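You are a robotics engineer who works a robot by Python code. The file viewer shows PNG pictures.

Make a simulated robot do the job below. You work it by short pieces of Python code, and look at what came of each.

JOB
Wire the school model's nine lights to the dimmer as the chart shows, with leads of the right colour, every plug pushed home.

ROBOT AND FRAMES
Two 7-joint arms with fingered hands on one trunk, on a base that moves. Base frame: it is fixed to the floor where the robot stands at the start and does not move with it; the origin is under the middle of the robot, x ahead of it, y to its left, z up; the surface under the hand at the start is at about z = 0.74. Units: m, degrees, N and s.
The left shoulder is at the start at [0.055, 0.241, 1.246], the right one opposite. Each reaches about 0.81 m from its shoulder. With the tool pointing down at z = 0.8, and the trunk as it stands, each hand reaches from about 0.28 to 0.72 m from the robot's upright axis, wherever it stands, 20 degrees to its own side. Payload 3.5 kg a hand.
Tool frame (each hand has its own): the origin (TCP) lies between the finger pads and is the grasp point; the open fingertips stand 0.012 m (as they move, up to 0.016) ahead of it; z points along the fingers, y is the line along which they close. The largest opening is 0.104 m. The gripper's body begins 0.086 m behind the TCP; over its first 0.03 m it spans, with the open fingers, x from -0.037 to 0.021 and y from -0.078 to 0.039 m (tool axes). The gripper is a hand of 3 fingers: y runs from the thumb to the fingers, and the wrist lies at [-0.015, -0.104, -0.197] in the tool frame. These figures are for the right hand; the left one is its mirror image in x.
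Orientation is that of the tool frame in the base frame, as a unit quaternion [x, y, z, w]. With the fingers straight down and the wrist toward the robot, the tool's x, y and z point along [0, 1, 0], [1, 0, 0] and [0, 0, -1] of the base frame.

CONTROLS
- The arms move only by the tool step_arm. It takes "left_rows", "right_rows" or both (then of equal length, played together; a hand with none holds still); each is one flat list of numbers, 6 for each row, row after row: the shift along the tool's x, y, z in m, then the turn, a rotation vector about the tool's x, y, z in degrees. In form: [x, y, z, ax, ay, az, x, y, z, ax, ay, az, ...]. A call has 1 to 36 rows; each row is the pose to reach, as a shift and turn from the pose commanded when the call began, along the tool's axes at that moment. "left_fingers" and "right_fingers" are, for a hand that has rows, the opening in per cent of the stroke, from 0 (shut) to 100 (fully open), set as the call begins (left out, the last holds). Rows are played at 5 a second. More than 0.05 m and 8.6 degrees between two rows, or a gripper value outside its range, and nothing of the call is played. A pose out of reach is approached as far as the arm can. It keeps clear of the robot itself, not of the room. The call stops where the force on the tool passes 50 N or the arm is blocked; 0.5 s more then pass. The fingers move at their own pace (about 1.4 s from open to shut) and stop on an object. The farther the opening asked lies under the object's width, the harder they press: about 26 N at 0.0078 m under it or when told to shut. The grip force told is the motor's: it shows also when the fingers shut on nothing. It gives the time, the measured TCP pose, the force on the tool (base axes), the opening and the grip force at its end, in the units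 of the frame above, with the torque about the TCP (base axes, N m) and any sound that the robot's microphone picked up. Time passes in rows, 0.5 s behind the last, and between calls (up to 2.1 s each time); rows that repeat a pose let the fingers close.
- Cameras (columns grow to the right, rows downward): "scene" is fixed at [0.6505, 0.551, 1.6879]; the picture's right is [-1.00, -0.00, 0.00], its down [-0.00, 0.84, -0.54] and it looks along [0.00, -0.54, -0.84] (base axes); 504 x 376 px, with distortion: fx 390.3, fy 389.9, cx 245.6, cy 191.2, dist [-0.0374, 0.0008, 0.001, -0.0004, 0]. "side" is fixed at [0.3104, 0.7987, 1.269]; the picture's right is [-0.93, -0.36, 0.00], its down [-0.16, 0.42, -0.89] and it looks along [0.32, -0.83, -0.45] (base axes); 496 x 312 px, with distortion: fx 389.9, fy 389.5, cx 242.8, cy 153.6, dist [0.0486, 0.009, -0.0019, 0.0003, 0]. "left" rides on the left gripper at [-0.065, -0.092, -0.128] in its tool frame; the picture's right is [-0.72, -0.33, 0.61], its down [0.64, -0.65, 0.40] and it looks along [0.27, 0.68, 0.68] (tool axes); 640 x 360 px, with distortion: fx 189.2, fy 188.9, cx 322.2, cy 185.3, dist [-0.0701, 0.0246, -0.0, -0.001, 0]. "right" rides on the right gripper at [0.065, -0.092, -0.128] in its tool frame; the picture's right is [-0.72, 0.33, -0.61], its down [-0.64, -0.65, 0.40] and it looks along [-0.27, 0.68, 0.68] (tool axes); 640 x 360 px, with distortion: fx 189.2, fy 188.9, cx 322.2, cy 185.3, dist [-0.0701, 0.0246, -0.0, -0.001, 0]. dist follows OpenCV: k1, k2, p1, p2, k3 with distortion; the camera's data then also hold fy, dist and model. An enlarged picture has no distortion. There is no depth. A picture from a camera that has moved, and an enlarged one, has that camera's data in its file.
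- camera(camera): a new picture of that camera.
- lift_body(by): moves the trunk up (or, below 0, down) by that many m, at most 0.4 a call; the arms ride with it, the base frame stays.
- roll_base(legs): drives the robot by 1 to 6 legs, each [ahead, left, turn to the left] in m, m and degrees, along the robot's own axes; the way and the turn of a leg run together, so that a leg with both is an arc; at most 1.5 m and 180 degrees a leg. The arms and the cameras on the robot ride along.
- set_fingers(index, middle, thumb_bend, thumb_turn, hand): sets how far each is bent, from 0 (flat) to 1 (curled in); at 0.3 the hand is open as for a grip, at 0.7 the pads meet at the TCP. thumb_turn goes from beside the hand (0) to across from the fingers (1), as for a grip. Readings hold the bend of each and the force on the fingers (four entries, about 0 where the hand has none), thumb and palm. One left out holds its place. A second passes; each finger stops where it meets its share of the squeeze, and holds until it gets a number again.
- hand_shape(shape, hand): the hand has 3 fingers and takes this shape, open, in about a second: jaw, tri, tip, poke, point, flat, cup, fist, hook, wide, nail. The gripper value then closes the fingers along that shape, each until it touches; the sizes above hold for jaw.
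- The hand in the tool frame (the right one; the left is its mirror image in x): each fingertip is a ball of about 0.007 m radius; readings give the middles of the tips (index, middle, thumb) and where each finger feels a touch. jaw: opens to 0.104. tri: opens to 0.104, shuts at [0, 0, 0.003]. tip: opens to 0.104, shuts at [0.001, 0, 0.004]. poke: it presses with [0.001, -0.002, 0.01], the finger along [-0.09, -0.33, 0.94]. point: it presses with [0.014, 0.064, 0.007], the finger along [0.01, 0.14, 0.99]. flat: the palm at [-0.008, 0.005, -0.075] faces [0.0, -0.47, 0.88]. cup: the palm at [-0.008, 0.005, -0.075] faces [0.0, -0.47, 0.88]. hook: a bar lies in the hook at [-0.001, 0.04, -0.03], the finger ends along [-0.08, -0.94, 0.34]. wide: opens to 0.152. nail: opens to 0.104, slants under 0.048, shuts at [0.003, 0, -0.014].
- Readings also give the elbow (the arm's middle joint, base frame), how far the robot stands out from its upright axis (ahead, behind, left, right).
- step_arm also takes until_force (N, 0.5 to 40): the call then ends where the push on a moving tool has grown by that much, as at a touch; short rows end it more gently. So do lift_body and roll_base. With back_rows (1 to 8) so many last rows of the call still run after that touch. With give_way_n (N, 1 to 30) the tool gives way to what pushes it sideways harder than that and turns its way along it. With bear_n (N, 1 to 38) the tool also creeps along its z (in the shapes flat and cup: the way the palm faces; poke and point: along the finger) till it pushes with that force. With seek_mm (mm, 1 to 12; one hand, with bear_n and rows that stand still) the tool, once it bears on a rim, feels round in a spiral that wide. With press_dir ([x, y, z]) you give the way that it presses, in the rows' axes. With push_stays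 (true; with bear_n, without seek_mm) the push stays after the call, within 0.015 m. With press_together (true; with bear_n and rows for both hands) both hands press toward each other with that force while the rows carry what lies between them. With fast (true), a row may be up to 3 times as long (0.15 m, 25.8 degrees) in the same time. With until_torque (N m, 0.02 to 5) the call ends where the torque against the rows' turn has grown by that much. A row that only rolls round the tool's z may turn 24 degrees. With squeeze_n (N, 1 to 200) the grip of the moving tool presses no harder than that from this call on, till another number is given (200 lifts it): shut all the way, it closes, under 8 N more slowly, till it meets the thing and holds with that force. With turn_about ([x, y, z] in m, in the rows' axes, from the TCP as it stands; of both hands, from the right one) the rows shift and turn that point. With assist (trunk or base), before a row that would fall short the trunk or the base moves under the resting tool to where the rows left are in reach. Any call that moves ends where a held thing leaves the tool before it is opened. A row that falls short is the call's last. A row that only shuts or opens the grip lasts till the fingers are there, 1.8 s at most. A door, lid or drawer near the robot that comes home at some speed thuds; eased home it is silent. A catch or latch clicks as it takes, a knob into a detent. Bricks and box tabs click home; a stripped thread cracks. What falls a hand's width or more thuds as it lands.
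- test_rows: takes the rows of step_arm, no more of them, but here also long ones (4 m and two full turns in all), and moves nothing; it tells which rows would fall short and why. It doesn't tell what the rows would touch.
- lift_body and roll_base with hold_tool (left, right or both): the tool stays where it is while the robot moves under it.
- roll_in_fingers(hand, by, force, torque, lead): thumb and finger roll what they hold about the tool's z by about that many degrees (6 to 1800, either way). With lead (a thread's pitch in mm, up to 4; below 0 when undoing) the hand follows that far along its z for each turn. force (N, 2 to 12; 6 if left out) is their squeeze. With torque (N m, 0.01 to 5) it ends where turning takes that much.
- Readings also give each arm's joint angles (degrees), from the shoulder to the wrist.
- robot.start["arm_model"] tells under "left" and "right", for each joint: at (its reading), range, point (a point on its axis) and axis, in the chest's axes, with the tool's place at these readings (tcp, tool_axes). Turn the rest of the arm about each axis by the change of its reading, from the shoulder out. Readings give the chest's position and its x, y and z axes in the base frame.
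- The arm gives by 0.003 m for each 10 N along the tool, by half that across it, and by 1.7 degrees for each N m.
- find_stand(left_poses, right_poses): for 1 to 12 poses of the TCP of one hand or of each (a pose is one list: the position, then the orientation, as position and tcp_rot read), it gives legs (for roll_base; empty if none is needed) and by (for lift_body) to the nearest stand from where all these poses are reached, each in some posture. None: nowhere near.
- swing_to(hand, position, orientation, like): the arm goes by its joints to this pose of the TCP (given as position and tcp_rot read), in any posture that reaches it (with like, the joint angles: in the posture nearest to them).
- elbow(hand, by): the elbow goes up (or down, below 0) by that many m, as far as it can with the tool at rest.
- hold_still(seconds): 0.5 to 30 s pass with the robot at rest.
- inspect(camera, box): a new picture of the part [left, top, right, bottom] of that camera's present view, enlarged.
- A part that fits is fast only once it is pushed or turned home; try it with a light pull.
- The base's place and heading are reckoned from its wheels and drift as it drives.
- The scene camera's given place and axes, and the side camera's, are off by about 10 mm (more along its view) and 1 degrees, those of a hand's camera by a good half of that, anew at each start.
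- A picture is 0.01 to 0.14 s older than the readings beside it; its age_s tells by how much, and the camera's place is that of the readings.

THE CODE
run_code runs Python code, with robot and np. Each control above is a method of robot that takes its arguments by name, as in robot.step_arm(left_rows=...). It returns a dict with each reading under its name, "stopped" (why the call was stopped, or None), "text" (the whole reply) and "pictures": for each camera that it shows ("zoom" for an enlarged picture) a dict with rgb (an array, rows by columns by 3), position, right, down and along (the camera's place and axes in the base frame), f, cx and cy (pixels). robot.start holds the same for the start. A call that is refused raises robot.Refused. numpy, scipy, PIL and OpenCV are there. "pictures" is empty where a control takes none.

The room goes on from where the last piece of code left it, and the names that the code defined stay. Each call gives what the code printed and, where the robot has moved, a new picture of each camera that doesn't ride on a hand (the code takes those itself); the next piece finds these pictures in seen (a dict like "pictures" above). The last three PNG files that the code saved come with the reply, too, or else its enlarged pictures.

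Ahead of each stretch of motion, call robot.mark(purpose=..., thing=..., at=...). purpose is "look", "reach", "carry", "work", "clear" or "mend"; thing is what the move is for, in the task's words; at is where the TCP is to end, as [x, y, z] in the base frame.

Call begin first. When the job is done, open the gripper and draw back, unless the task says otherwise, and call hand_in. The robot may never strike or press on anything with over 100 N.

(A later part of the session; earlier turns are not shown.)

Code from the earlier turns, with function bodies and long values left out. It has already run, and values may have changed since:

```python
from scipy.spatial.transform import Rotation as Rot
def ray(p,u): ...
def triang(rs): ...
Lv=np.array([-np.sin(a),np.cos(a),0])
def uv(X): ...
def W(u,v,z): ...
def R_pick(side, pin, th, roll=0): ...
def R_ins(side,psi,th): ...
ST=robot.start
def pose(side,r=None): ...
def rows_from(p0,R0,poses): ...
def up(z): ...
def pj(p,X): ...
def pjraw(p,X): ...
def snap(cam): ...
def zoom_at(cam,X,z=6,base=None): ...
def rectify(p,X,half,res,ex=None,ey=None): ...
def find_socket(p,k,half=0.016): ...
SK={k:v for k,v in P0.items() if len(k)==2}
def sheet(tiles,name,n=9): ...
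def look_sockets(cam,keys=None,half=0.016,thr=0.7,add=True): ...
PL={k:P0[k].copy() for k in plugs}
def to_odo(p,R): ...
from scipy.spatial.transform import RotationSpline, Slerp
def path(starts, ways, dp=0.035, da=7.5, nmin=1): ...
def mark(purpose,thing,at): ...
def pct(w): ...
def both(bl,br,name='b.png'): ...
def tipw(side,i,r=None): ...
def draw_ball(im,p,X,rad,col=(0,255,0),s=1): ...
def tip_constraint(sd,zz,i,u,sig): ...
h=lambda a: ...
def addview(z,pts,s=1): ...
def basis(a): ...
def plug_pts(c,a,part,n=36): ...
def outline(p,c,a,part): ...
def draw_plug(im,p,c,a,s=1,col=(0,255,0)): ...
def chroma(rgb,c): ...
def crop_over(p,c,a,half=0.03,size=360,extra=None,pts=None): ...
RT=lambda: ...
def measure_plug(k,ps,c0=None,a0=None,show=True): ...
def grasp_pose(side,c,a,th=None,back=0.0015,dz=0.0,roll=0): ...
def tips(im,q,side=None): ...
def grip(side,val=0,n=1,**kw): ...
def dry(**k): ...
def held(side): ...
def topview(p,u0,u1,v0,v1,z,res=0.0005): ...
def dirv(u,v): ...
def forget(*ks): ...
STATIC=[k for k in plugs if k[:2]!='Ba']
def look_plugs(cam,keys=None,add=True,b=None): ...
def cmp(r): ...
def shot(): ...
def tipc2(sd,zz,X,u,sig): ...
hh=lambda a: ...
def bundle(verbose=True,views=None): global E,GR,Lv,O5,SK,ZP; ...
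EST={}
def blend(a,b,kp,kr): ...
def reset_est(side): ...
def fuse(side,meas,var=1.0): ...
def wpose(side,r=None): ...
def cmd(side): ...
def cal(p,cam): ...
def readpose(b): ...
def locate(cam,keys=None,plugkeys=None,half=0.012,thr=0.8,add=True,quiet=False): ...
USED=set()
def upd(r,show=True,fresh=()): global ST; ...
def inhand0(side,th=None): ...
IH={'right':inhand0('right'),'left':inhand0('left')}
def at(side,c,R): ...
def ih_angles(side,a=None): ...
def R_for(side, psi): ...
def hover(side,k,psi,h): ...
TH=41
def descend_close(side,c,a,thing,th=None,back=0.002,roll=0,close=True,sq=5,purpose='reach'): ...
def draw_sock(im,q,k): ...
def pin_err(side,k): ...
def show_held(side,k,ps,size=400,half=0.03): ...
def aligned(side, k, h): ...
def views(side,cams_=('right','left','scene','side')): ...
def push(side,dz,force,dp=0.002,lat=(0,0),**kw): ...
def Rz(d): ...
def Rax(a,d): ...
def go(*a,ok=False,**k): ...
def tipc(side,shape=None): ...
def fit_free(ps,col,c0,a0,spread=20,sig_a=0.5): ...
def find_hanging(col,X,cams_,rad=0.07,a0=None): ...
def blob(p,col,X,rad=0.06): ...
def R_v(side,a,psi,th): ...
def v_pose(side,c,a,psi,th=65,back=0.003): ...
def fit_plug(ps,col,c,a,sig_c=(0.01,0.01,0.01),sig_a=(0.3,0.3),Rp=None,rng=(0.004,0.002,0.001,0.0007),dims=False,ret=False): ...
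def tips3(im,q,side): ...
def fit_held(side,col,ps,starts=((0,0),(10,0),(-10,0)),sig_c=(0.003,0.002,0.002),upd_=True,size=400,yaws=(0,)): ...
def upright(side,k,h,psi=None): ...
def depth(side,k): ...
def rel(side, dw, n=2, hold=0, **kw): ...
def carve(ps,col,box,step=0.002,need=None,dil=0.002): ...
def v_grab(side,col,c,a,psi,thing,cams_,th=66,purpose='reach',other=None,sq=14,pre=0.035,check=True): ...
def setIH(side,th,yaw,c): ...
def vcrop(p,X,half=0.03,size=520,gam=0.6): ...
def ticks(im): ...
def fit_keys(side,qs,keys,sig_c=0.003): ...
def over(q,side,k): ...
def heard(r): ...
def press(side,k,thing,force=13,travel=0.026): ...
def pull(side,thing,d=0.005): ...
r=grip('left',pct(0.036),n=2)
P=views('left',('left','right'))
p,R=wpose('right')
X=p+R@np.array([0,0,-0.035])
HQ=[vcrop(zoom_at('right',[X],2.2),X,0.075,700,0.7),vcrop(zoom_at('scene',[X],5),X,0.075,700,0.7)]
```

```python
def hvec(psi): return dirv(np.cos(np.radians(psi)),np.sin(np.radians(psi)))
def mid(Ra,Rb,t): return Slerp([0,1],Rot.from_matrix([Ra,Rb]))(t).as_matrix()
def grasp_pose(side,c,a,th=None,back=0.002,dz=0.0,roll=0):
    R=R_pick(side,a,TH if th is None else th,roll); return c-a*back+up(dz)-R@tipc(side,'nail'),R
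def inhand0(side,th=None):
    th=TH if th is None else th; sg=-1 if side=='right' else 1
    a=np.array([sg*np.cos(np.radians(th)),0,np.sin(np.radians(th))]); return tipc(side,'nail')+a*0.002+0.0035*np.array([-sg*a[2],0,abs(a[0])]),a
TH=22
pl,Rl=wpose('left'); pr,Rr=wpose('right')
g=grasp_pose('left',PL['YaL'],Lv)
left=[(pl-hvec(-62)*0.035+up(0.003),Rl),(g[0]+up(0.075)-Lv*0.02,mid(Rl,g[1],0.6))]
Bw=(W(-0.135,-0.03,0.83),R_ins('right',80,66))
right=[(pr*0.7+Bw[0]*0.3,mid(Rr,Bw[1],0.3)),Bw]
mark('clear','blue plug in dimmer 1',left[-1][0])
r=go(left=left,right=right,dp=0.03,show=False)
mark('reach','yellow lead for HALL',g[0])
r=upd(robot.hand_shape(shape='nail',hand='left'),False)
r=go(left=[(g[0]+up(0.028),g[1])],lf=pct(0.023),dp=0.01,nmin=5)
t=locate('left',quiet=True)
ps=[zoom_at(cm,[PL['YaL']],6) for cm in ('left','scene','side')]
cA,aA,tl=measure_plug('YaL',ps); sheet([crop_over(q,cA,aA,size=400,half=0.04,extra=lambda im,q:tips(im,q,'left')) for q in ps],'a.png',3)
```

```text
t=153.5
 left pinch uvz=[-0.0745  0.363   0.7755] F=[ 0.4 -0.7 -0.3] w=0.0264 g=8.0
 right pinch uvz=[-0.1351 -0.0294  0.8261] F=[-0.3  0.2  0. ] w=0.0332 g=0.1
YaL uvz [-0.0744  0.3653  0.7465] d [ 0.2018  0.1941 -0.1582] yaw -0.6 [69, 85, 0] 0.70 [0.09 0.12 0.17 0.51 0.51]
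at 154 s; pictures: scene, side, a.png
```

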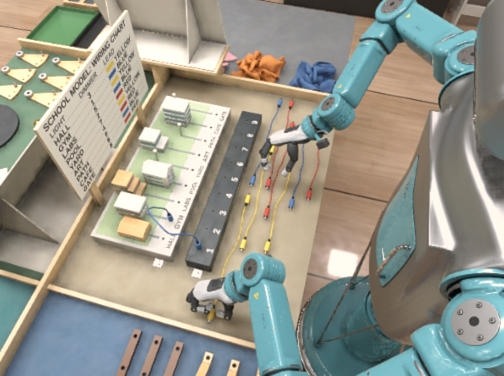

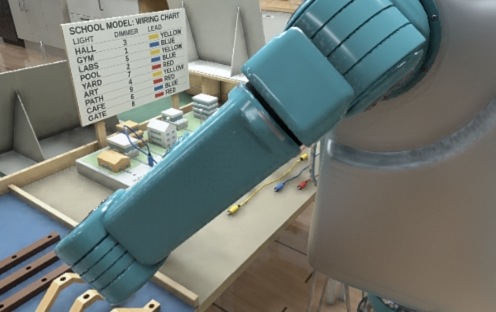

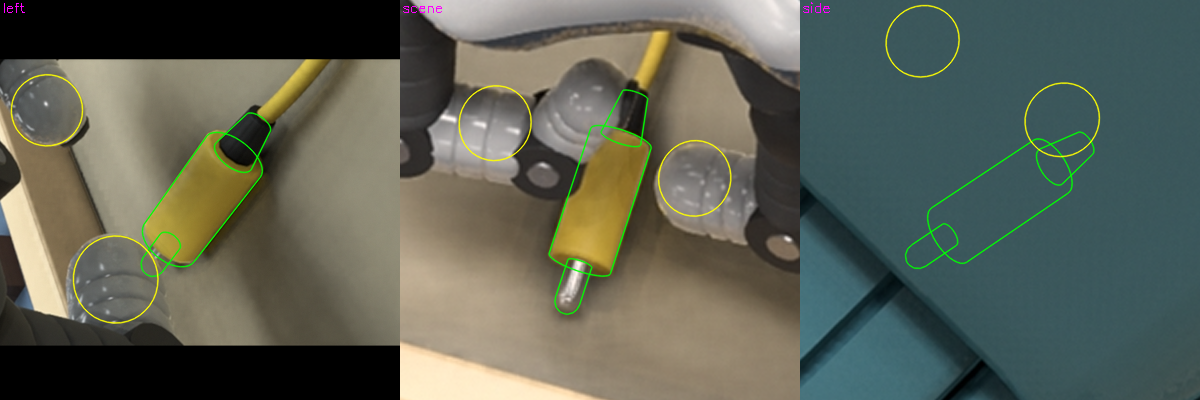

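```python
def pick(side,c,a,thing,purpose='reach'):
    r=descend_close(side,c,a,thing,sq=5.5,purpose=purpose)
    p,R=wpose(side); mark('carry',thing,p+up(0.016))
    r=go(**{side:[(p+up(0.016),R)]},dp=0.008,show=False)
    print('lifted',r[side+'_width'],r[side+'_finger forces'],r.get(side+'_touch'))
    return r
r=pick('left',cA,aA,'yellow lead for HALL')
P=views('left',('left','scene')); sheet(fit_held('left','Y',list(P.values())),'a.png',2)
```

```text
left touch: True pinch above plug axis 2.0 [[-0.0065, 0.0146, -0.0076], None, None] [1.0, 0.0, 0.0, 0.0, 0.0, 0.0]
t=157.8
 left pinch uvz=[-0.0748  0.3634  0.7486] F=[ 0.1 -0.2  0.9] w=0.0087 g=3.4
 right pinch uvz=[-0.1351 -0.0294  0.8261] F=[ 0.1  0.1 -0. ] w=0.0332 g=0.1
  >> left_touch: [[-0.0023, 0.0054, -0.0132], -, [-0.0028, -0.0079, -0.0134]]
[[-0.0033, 0.011, -0.014], [0.0091, -0.0039, -0.0541], [-0.0029, -0.013, -0.015]] [3.1, 0.0, 0.0, 0.1, 3.6, 0.0]
lifted 0.0086 [3.0, 0.0, 0.0, 0.1, 3.0, 0.0] [[-0.0034, 0.0046, -0.0117], None, [-0.0025, -0.0074, -0.0148]]
left in hand c [ -3.1  -0.1 -11.1] theta,yaw [18.6 -2.6] pinch from front 13.9 [59, 48] 0.54 [0.15 0.12 0.15 0.73 1.02] | tilt u,v [-2.1 86. ]
at 159 s; pictures: scene, side, a.png
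```

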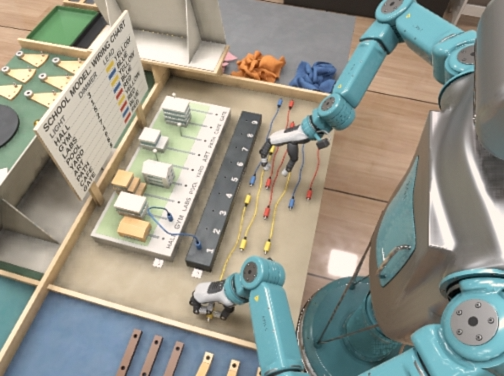

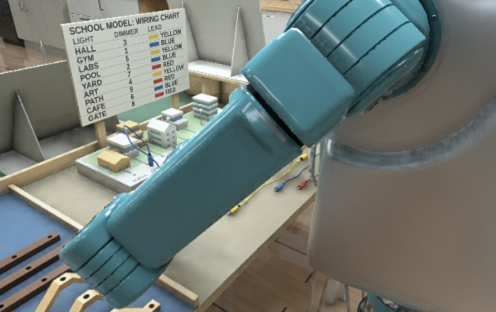

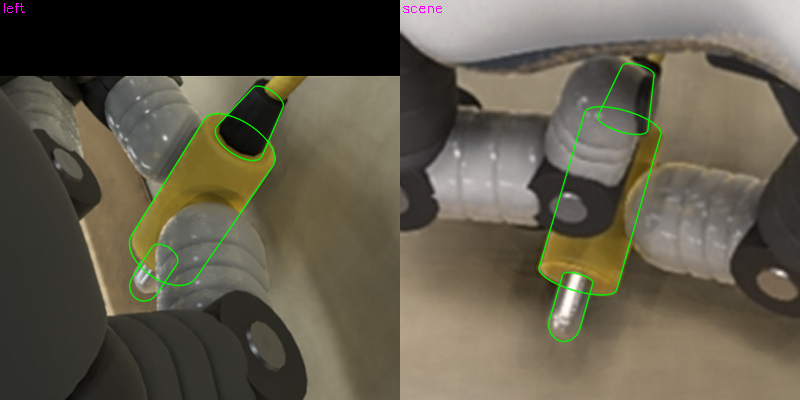

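```python
def sgn(side): return 1 if side=='left' else -1
def R_high(side,yaw=35,pitch=65): return Rz(-sgn(side)*yaw)@Rax(Lv,-pitch)@R_pick(side,sgn(side)*Lv,TH)
def lift_path(side,Y0,hang,yaw=35):
    s=sgn(side); p,R=wpose(side); c0=uv(held(side)[0]); Ru=R_high(side,yaw); off=np.array([0.063*np.sin(np.radians(yaw)),s*0.063*np.cos(np.radians(yaw))])
    end=np.r_[np.array(hang[:2])+off,hang[2]+0.294]; over=np.r_[np.array(Y0[:2])+off*0.8+0.2*(end[:2]-Y0[:2]-off),1.05]
    w1=np.r_[c0[:2]+0.17*(over[:2]-c0[:2]),0.86]; w2=np.r_[c0[:2]+0.62*(over[:2]-c0[:2]),0.985]
    return [at(side,W(*w1),mid(R,Ru,0.2)),at(side,W(*w2),mid(R,Ru,0.65)),at(side,W(*over),mid(R,Ru,0.95)),at(side,W(*end),Ru)]
hang=np.array([-0.115,0.06,0.80])
way=lift_path('left',uv(PL['YaR']),hang)
print(dry(left=way,dp=0.022))
for k in ('YaL','YaR'): STATIC.remove(k)
mark('carry','yellow lead for HALL',way[-1][0])
r=go(left=way,dp=0.022,da=6,squeeze_n=12)
t=locate('right',quiet=True)
cH,aH,tl=find_hanging('Y',W(*hang),('right','scene','side')); sheet(tl,'a.png',3)
```

```text
22 rows: every row is in reach
t=163.7
 left pinch uvz=[-0.0812  0.1129  1.0948] F=[ 0.2  0.1 -0.3] w=0.0069 g=4.9
 right pinch uvz=[-0.1351 -0.0294  0.8261] F=[ 0.2 -0.3  0.8] w=0.0332 g=0.0
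  >> left_touch: [[-0.0016, 0.0051, -0.01], -, [-0.0035, -0.0083, -0.0131]]
plug at [-0.0909  0.0491  0.7902] axis [ 0.04 -0.02 -1.  ] [79, 76, 93] 0.59 [0.06 0.06 0.13 0.43 0.48]
at 167 s; pictures: scene, side, a.png
```

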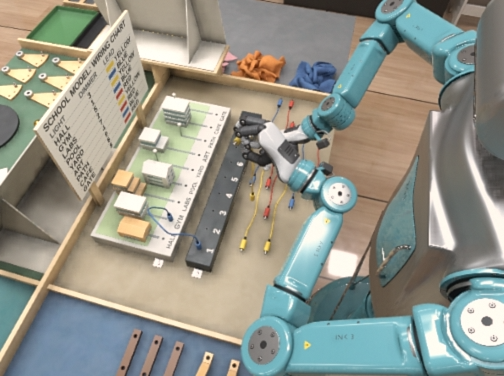

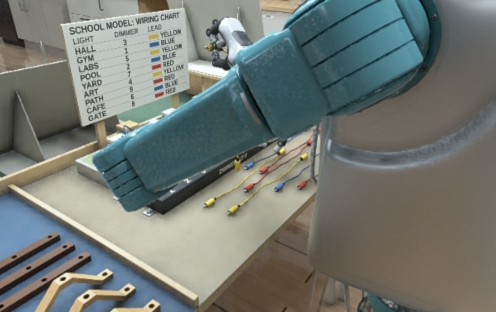

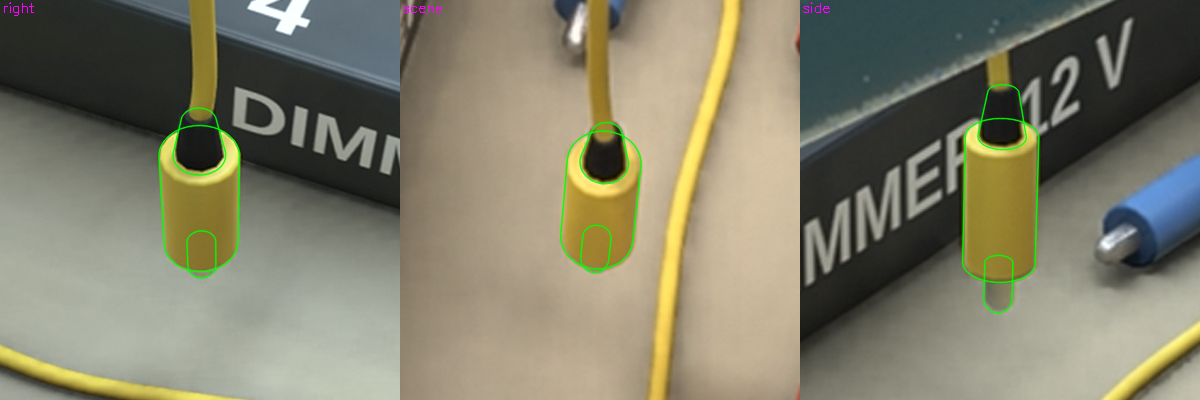

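```python
def fit_v(side,col,ps,size=300):
    best=None
    for y in (1.5,4,7):
        setIH(side,80,-7,[-sgn(side)*0.6,y,7.2]); p,R=wpose(side); c,a=held(side)
        for dth,yw in ((0,0),(-9,0),(0,6),(0,-6)):
            setIH(side,80+dth,-7+yw,[-sgn(side)*0.6,y,7.2]); c,a=held(side)
            try: c,a,info=fit_plug(ps,col,c,a,sig_c=(0.001,0.0015,0.002),sig_a=(0.1,0.1),Rp=R,rng=(0.002,0.001,0.0006))
            except Exception: continue
            sc=sum(info['n'])*(1.3-info['rms'])
            if best is None or sc>best[0]: best=(sc,c,a,info)
    sc,c,a,info=best; IH[side]=(R.T@(c-p),R.T@a)
    print(side,'in hand',np.round(IH[side][0]*1e3,1),np.round(ih_angles(side),1),info['n'],'%.2f'%info['rms'],info['sd'])
    return [crop_over(q,c,a,size=size,half=0.032) for q in ps]
ok,c2,a2,tl=v_grab('right','Y',cH,aH,80,'yellow lead for HALL',('right','scene','side'),sq=10)
if ok:
    P=views('right',('right','scene','side')); tl+=fit_v('right','Y',list(P.values()))
sheet(tl,'a.png',3)
```

```text
plug at [-0.0893  0.0498  0.7901] axis [ 0.05 -0.04 -1.  ] [67, 73, 93] 0.60 [0.08 0.09 0.16 0.45 0.45]
in tool [-0.6  2.1  6.8] [65.5  0.6]
t=170.5
 left pinch uvz=[-0.0812  0.1129  1.0948] F=[ 0.  -0.1 -0.4] w=0.0066 g=5.7
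 right pinch uvz=[-0.0916  0.0495  0.7933] F=[-0. -0. -0.] w=0.0048 g=9.8
  >> left_touch: [[-0.001, 0.0055, -0.0094], -, [-0.0035, -0.0066, -0.0109]]
  >> right_touch: [[0.0051, 0.0056, 0.0023], [-0.0047, 0.0047, 0.0057], [-0.0005, -0.0059, 0.0025]]
[[0.0089, 0.0078, 0.0041], [-0.0084, 0.0089, 0.0044], [-0.0002, -0.0111, 0.0031]] [5.3, 5.4, 0.0, 0.0, 10.2, 0.0]
right in hand [-0.9  0.5  6.2] [73.4 -3.9] [35, 48, 66] 0.76 [0.14 0.13 0.15 0.81 0.48]
at 171 s; pictures: scene, side, a.png
```

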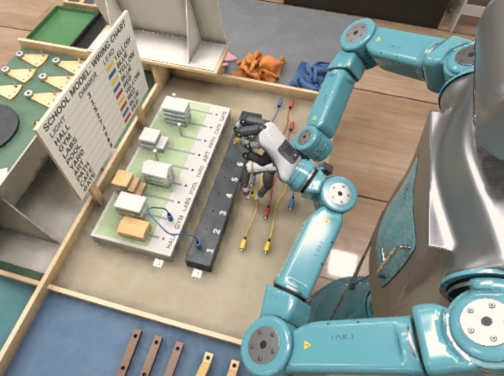

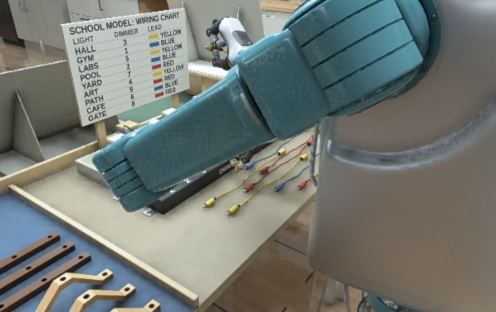

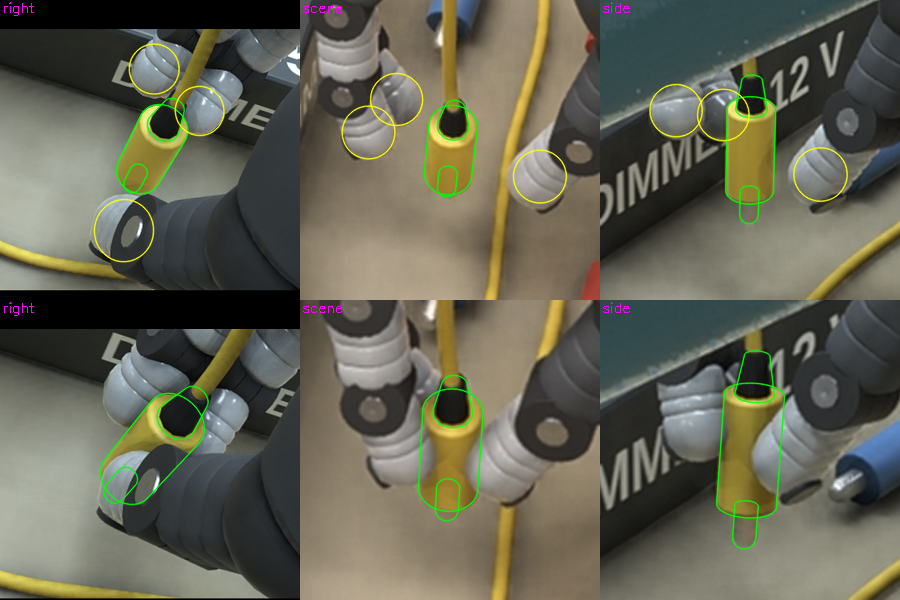

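```python
def seesaw_path(A,hang):
    B='right' if A=='left' else 'left'; s=sgn(A)
    pa,Ra=wpose(A); pb,Rb=wpose(B); ca,cb=uv(held(A)[0]),uv(held(B)[0])
    RbH=Rz(s*15)@Rax(Lv,-62)@R_pick(B,-s*Lv,0); RaL=R_ins(A,-s*70,52)
    eb=np.array([hang[0]+0.055,hang[1]-s*0.05,hang[2]+0.26]); ea=np.array([hang[0],hang[1]+s*0.012,hang[2]+0.02])
    wa=[];wb=[]
    for t,sep in ((0.25,0.17),(0.55,0.215),(0.8,0.16),(1,None)):
        a=ca+t*(ea-ca); b=cb+t*(eb-cb)
        if sep: m=(a[1]+b[1])/2; a[1]=m+s*sep/2; b[1]=m-s*sep/2
        wa.append(at(A,W(*a),mid(Ra,RaL,t))); wb.append(at(B,W(*b),mid(Rb,RbH,t)))
        print('  d %.3f'%np.linalg.norm(a-b),end='')
    print(); return {A:wa,B:wb}
hang2=np.array([-0.15,0.22,0.80]); w=seesaw_path('left',hang2)
print(dry(dp=0.022,da=6,**w))
```

```text
d 0.239  d 0.216  d 0.211  d 0.254
18 rows: every row is in reach
at 171 s; pictures: scene, side
```

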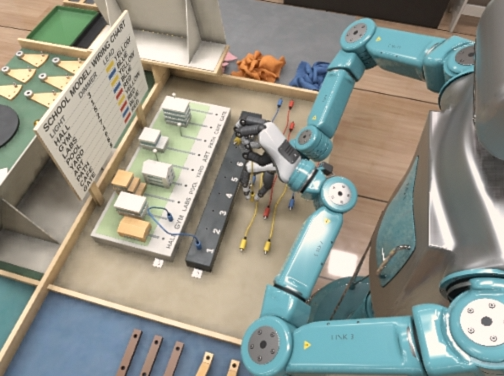

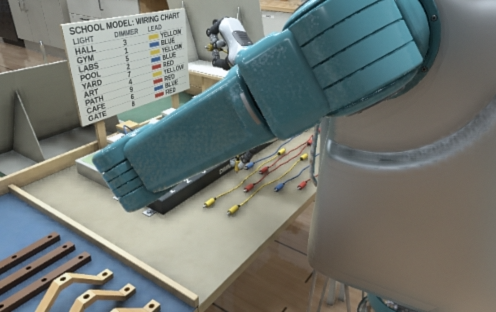

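```python
mark('carry','yellow lead for HALL',w['left'][-1][0])
r=go(dp=0.022,da=6,**w)
X=W(-0.13,0.19,0.95)
ps=[zoom_at(cm,[X],2.2 if cm in('scene','side') else 1.01) for cm in ('left','scene','side')]
sheet([crop_over(q,X,None,size=520,half=0.2) for q in ps],'a.png',3)
```

```text
t=174.6
 left pinch uvz=[-0.1512  0.2344  0.8223] F=[-0.2  0.6 -0.2] w=0.0065 g=5.1
 right pinch uvz=[-0.0981  0.1691  1.061 ] F=[ 0.7 -0.6  0.1] w=0.0048 g=10.1
  >> left_touch: [[-0.002, 0.0043, -0.0102], -, [-0.002, -0.0073, -0.0118]]
  >> right_touch: [[0.0044, 0.0049, 0.0028], [-0.0052, 0.0055, 0.0053], [-0.0004, -0.0058, 0.0034]]
at 175 s; pictures: scene, side, a.png
```

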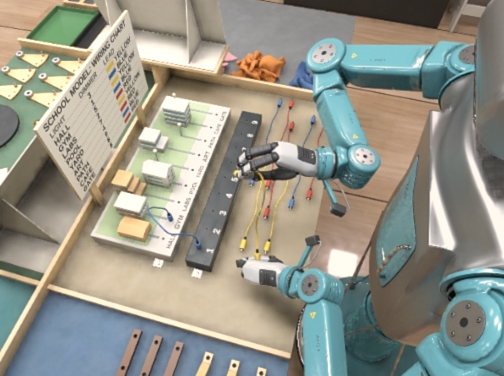

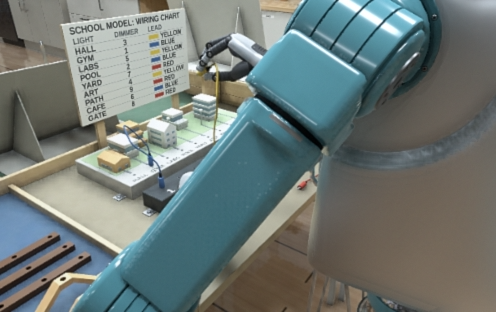

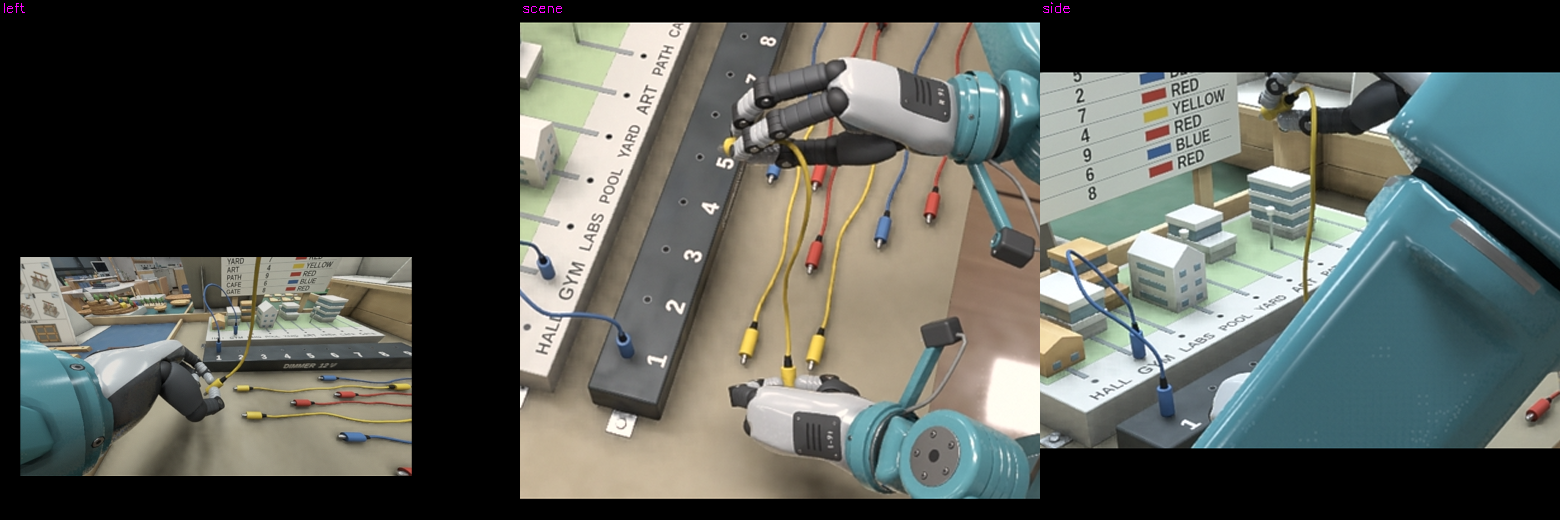

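```python
def let_hang(A,thing,raise_b=0.02):
    B='right' if A=='left' else 'left'; s=sgn(A); pa,Ra=wpose(A); pb,Rb=wpose(B)
    tgt=(pa-hvec(-s*70)*0.05+up(0.0),R_ins(A,-s*70,66)); mark('clear',thing,tgt[0])
    r=go(**{A:[(pa,Ra),tgt],B:[(pb,Rb),(pb+up(raise_b),Rb)],A[0]+'f':pct(0.04)},dp=0.018,da=5,show=False)
    r=upd(robot.hand_shape(shape='tri',hand=A)); return r
r=let_hang('left','yellow lead for HALL')
t=locate('left',quiet=True)
cH,aH,tl=find_hanging('Y',W(-0.14,0.2,0.80),('left','scene')); sheet(tl,'a.png',3)
```

```text
t=177.3
 left pinch uvz=[-0.1652  0.274   0.8059] F=[-0.3 -0.8  0.7] w=0.1006 g=0.0
 right pinch uvz=[-0.0981  0.1693  1.081 ] F=[ 0.4 -0.4  0.4] w=0.0048 g=9.6
  >> right_touch: [[0.0049, 0.0048, 0.0031], [-0.0049, 0.0049, 0.0058], [-0.0003, -0.0062, 0.0024]]
plug at [-0.158   0.1913  0.8212] axis [ 0.17  0.   -0.99] [58, 15] 0.59 [0.41 0.24 0.59 0.91 0.57]
at 187 s; pictures: scene, side, a.png
```

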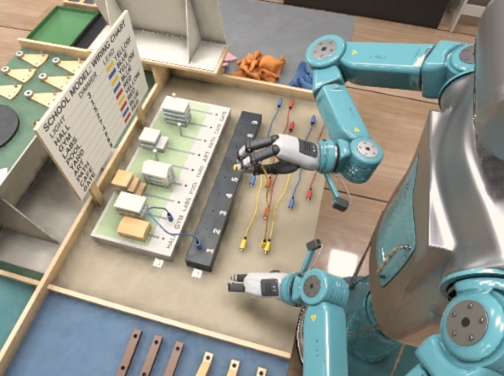

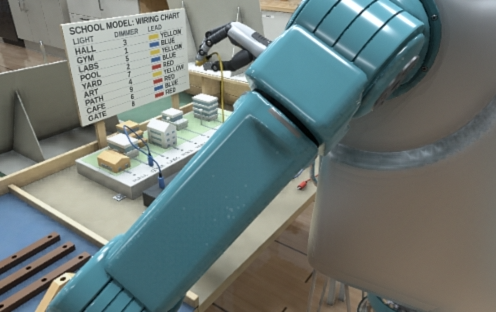

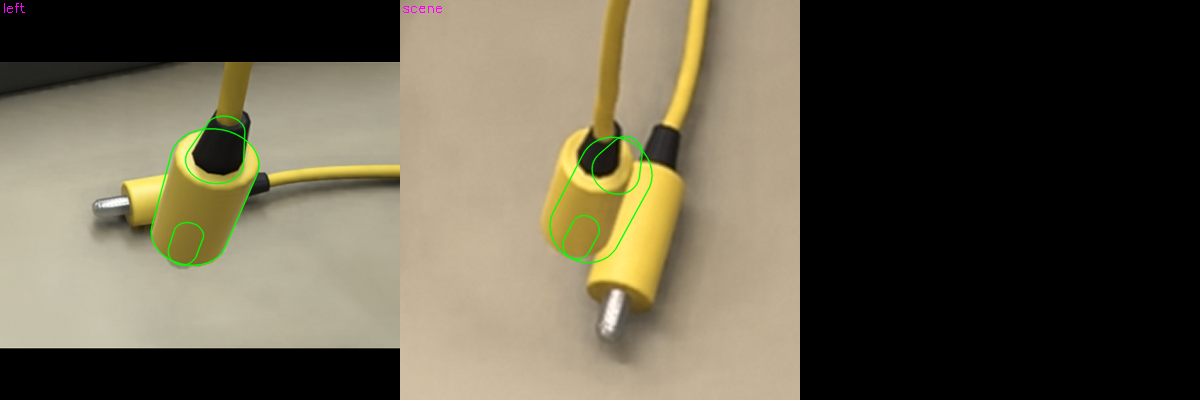

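```python
ps=[zoom_at(cm,[cH],6) for cm in ('left','scene')]
qs=[vcrop(p,cH,0.035,400) for p in ps]
def from_px(qs,us): return triang([(q['position'],ray(q,u)) for q,u in zip(qs,us)])
top=from_px(qs,[(232,120),(205,131)]); cen=from_px(qs,[(205,197),(188,194)]); a0=(cen-top)/np.linalg.norm(cen-top); print(uv(cen),a0@RT(),np.linalg.norm(cen-top))
cH,aH,info=fit_plug(ps,'Y',cen,a0,sig_c=(0.002,)*3,sig_a=(0.15,0.15),Rp=RT(),rng=(0.0012,0.0008,0.0006)); print(uv(cH),aH@RT(),info['n'],info['rms'])
sheet([crop_over(q,cH,aH,size=400,half=0.035) for q in ps],'a.png',2)
```

```text
[-0.1555  0.1894  0.8185] [ 0.0779  0.0753 -0.9941] 0.021513951410038458
[-0.1551  0.1883  0.8172] [ 0.1055  0.041  -0.9936] [62, 52] 0.5775607122025396
at 191 s; pictures: a.png
```

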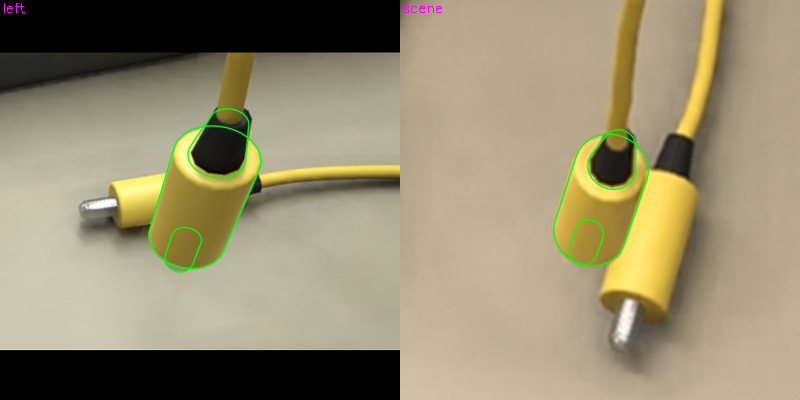

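```python
def v_grab(side,col,c,a,psi,thing,cams_,th=66,purpose='reach',sq=10,pre=0.035,check=True):
    g=v_pose(side,c,a,psi,th); hd=np.cross(g[1][:,1],a); hd*=np.sign(hd@hvec(psi))
    mark(purpose,thing,g[0])
    r=go(dp=0.02,show=False,nmin=5 if ST[side+'_width']>0.06 else 1,**{side:[(g[0]-hd*pre,g[1]),g],side[0]+'f':pct(0.03)})
    t=locate(side,quiet=True)
    ps=[zoom_at(cm,[c],6 if cm!=side else 5) for cm in cams_]
    c2,a2,info=fit_plug(ps,col,c,a,sig_c=(0.002,)*3,sig_a=(0.1,0.1),Rp=RT(),rng=(0.003,0.0015,0.001,0.0006))
    p,R=wpose(side); ct=R.T@(c2-p); print('in tool',np.round(ct*1e3,1),np.round(ih_angles(side,R.T@a2),1),info['n'],'%.2f'%info['rms'],'w',r[side+'_width'])
    tl=[crop_over(q,c2,a2,size=300,half=0.04,extra=lambda im,q:tips3(im,q,side)) for q in ps]
    off=c2-c+(g[0]-p)
    if check and (abs(off@hd)>0.0035 or abs(off@a)>0.003 or abs(off@g[1][:,1])>0.006 or max(info['n'])<40):
        print('OFF',off@hd,off@a,off@g[1][:,1]); return False,c2,a2,tl
    r=grip(side,0,n=6,squeeze_n=sq); print(r[side+'_fingertips'],r[side+'_finger forces'])
    setIH(side,76,-5,[0,1,6.5])
    return True,c2,a2,tl
ok,c2,a2,tl=v_grab('left','Y',cH,aH,-72,'yellow lead for HALL',('left','scene'))
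if ok:
    P=views('left',('left','scene')); tl+=fit_v('left','Y',list(P.values()))
sheet(tl,'a.png',4)
```

```text
in tool [-0.1  0.1  8.9] [64.9  0.8] [51, 0] 0.35 w 0.0333
t=195.2
 left pinch uvz=[-0.1551  0.1886  0.8204] F=[-0.  -0.  -0.1] w=0.0041 g=6.4
 right pinch uvz=[-0.0981  0.1693  1.081 ] F=[ 0.1  0.1 -0.5] w=0.0048 g=9.8
  >> left_touch: [[-0.0068, 0.0056, 0.0039], [0.0035, 0.0017, 0.0092], [-0.0011, -0.0068, 0.0029]]
  >> right_touch: [[0.0038, 0.0051, 0.0028], [-0.0059, 0.0048, 0.0041], [-0.001, -0.0066, 0.0038]]
[[-0.0087, 0.0089, 0.0052], [0.0087, 0.0052, 0.003], [0.0008, -0.0107, 0.0018]] [6.1, 1.9, 0.0, 0.0, 6.1, 0.1]
left in hand [-1.3  0.7  9.6] [75.7 -2.2] [48, 0] 0.29 [0.47 0.85 1.12 0.65 1.46]
at 196 s; pictures: scene, side, a.png
```

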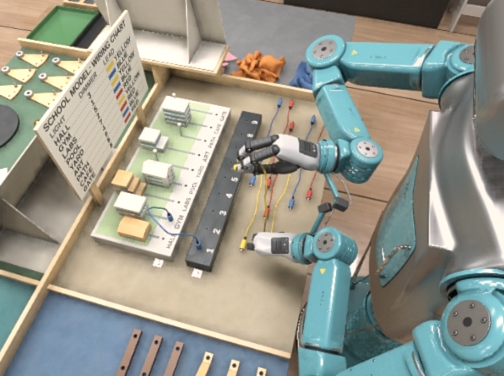

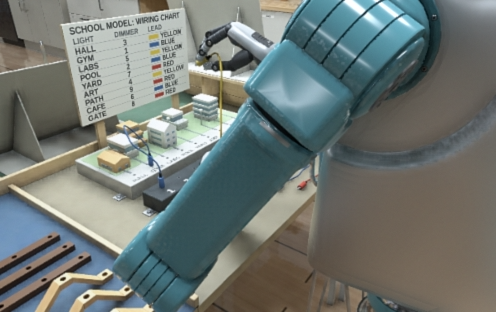

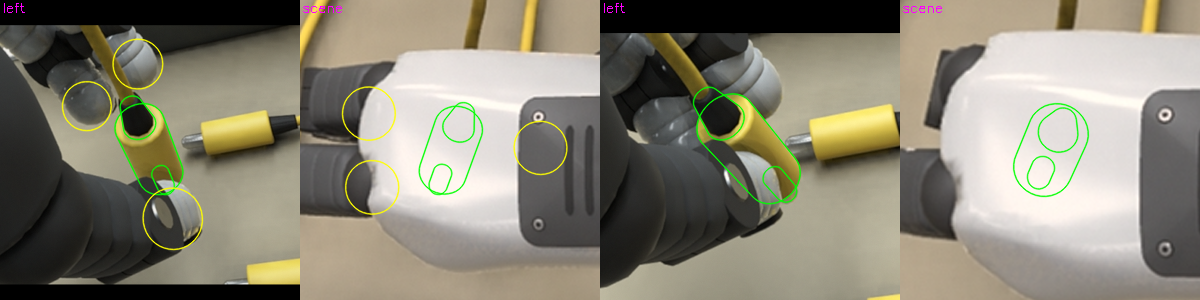

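```python
pl,Rl=wpose('left'); pr,Rr=wpose('right')
gL=hover('left','M1',-122,0.008)
RW=R_ins('right',80,55)
left=[at('left',W(-0.12,0.27,0.89),mid(Rl,gL[1],0.25)),at('left',W(0.0,0.30,0.93),mid(Rl,gL[1],0.7)),at('left',W(0.09,0.262,0.88),gL[1]),(gL[0]+up(0.02)+Lv*0.004,gL[1]),gL]
right=[at('right',W(-0.09,0.10,1.05),mid(Rr,RW,0.3)),at('right',W(-0.04,0.08,1.03),mid(Rr,RW,0.7)),at('right',W(0.0,0.08,1.0),RW),at('right',W(0.005,0.08,0.98),RW),at('right',W(0.005,0.08,0.97),RW)]
print([round(float(np.linalg.norm(a[0]-b[0])),3) for a,b in zip(left,right)])
print(dry(left=left,right=right,dp=0.025,da=6))
gR=hover('right','D3',80,0.006)
print(dry(left=left+[(gL[0]+Lv*0.06+up(0.08),gL[1])],right=right+[gR],dp=0.04))
```

```text
[0.236, 0.25, 0.24, 0.232, 0.236]
18 rows: right hand would fall short: row 3, 4, 5, 6, 7, 8 (row 3: joint 4 at its end (1 is at the shoulder); short by 0.016 m and 4.0 degrees; another posture of the arm reaches the last pose; )
19 rows: right hand would fall short: row 2, 3, 4, 5, 6 (row 2: joint 4 at its end (1 is at the shoulder); short by 0.01 m and 3.0 degrees; another posture of the arm reaches the last pose; )
at 196 s; pictures: scene, side
```

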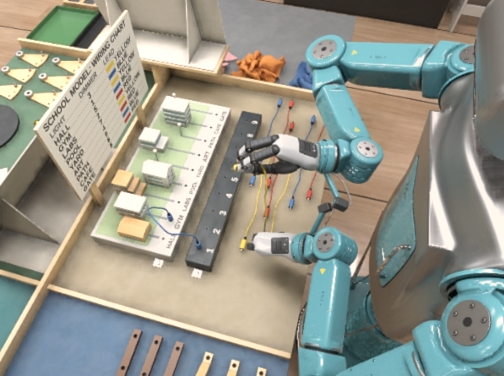

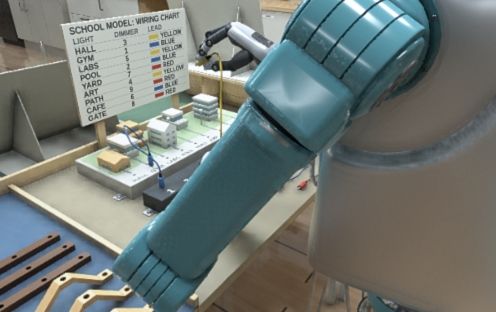

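```python
right=[at('right',W(-0.04,0.11,1.05),mid(Rr,RW,0.25)),at('right',W(0.0,0.085,1.03),mid(Rr,RW,0.65)),at('right',W(0.015,0.08,1.0),RW),at('right',W(0.015,0.08,0.98),RW),at('right',W(0.015,0.08,0.97),RW)]
left[0]=at('left',W(-0.10,0.27,0.89),mid(Rl,gL[1],0.25))
print(dry(left=left,right=right,dp=0.025,da=6))
mark('carry','yellow plug into HALL',gL[0])
r=go(left=left,right=right,dp=0.025,da=6); print(r['left_joint angles'],r['right_joint angles'])
t=locate('right')+locate('left')
P=views('left'); fit_held('left','Y',[P['left'],P['right']],starts=((0,0),(5,0),(-5,0)),yaws=(0,-5),sig_c=(0.002,0.001,0.001)); pin_err('left','M1')
sheet(show_held('left','M1',P.values()),'a.png',4); both(snap('left'),snap('right'))
```

```text
18 rows: every row is in reach
t=199.7
 left pinch uvz=[0.0974 0.2261 0.8158] F=[-0.2  0.7 -0.5] w=0.0029 g=10.0
 right pinch uvz=[0.0145 0.0792 0.9725] F=[ 0.8 -0.9 -0.2] w=0.0048 g=9.6
  >> left_touch: [[-0.0074, 0.0051, 0.0037], [0.0042, 0.0017, 0.0063], [-0.0018, -0.0064, 0.0035]]
  >> right_touch: [[0.0049, 0.0051, 0.0023], [-0.0058, 0.0048, 0.0043], [-0.0006, -0.0064, 0.0028]]
[69.5, 12.8, -68.5, 45.9, 79.2, -42.6, -6.7] [83.4, 46.8, -84.7, 111.2, 43.2, -51.6, 99.7]
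right located by D3 D5 D2 D6 M3 D7 M6 M1 D8 M7 D9 | res 0.34 tcp shift [ 0.7 -0.   0.7] turn [ 0.1  -0.09 -0.11]
left located by D2 D3 M3 D4 M4 D5 M5 D6 M6 D7 M7 D8 M8 M9 | res 0.25 tcp shift [-0.1  0.9  0. ] turn [-0.02  0.1   0.01]
left in hand c [-1.5  1.8  9.7] theta,yaw [74.3 -1. ] pinch from front 18.4 [43, 54] 0.52 [0.29 0.12 0.1  0.61 0.58] | tilt u,v [1.6 0.5]
left M1 pin tip - socket (u,v,z) mm [ 1.1 -0.2  8. ] tilt [1.6 0.5]
at 200 s; pictures: scene, side, a.png, b.png
```

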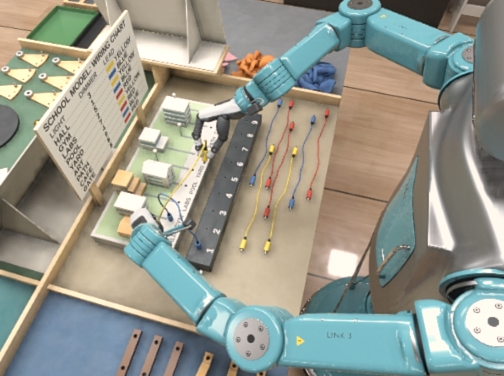

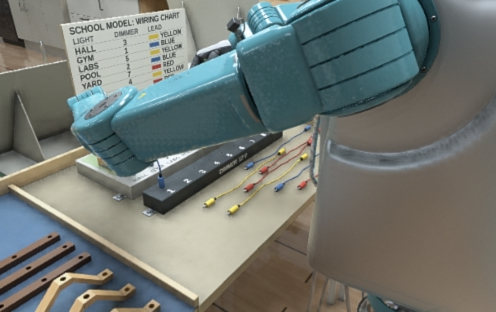

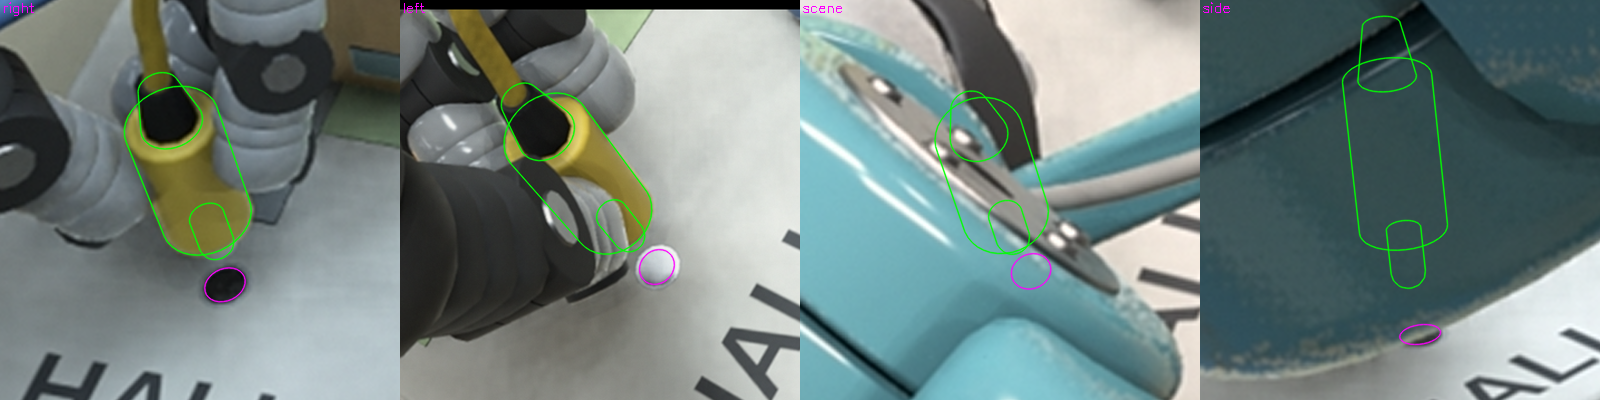

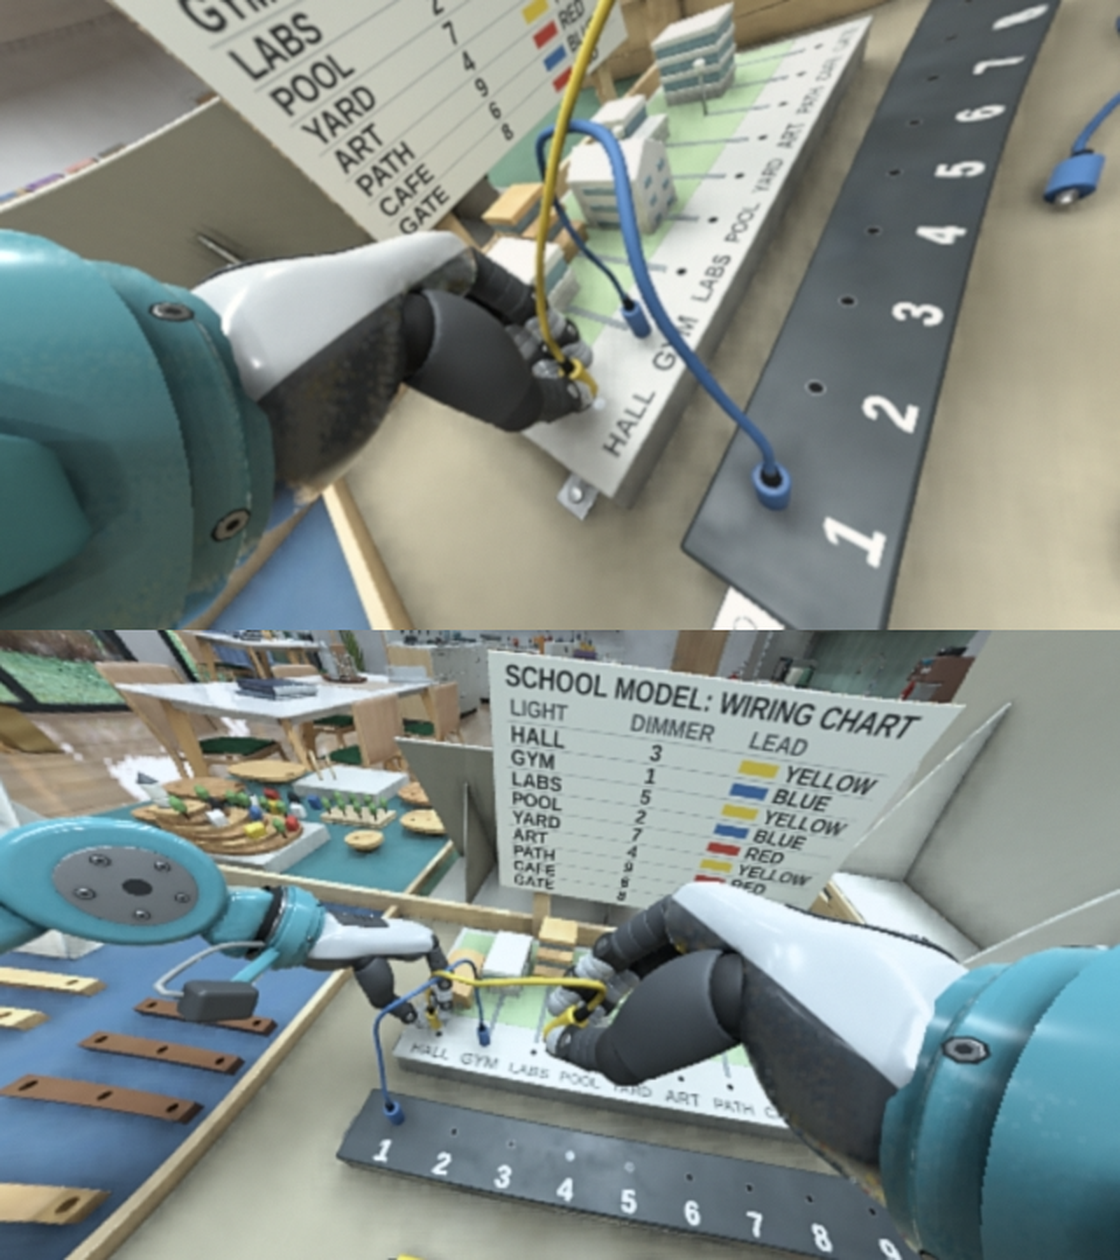

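```python
def insert(side,k,thing,force=13,depth_=0.024):
    g=aligned(side,k,0.0025); mark('work',thing,g[0]-up(0.0125))
    p0,R0=cmd(side); h=(wpose(side)[0]-g[0])[2]
    first=path({side:(p0,R0)},{side:[to_odo(*g)]},dp=0.003,da=2.5)[side]
    n=int(round((depth_+0.0025)/0.003)); rest=[to_odo(g[0]-up((depth_+0.0025)*(i+1)/n),g[1]) for i in range(n)]
    r=robot.step_arm(**{side+'_rows':rows_from(p0,R0,first+rest)},until_force=force)
    go_=to_odo(*g); dz=pose(side,r)[0][2]-go_[0][2]; EST[side]=[go_[0]+up(dz),go_[1],1.0]; upd(r,False)
    F=np.array(r[side+'_ft_force']); print(k,'depth by reading %.1f mm'%(-1e3*dz-2.5),'F',np.round(F@RT(),1),r[side+'_finger forces'],heard(r),(r['stopped'] or 'not stopped')[:60])
    return any('snap' in h for h in heard(r)),r
def pull(side,thing,d=0.003):
    p,R=wpose(side); mark('work',thing,p+up(0.001))
    Fz=ST[side+'_ft_force'][2]; d=0.002+0.0005*np.clip(Fz,0,12)
    r=rel(side,up(d),1,2); upd(r,False); EST[side]=[*to_odo(p+up(0.001),R),1.0]
    F=np.array(r[side+'_mean force']); print('pull',np.round(F@RT(),1),heard(r)); return F[2]
ok,r=insert('left','M1','yellow plug into HALL')
if ok: Fz=pull('left','yellow plug in HALL')
t=locate('left',add=False,quiet=True)
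P=views('left',('left','right')); sheet([vcrop(q,SK['M1']+up(0.012),0.03,400)['rgb'] for q in P.values()],'a.png',2)
```

```text
M1 depth by reading 9.2 mm F [ 0.4  0.1 -2.5] [10.4, 0.4, 0.0, 0.1, 9.1, 0.1] ['heard: snap'] stopped in row 10 (left hand): the force on the tool changed
pull [ 0.4 -1.3 -3.6] []
at 203 s; pictures: scene, side, a.png
```

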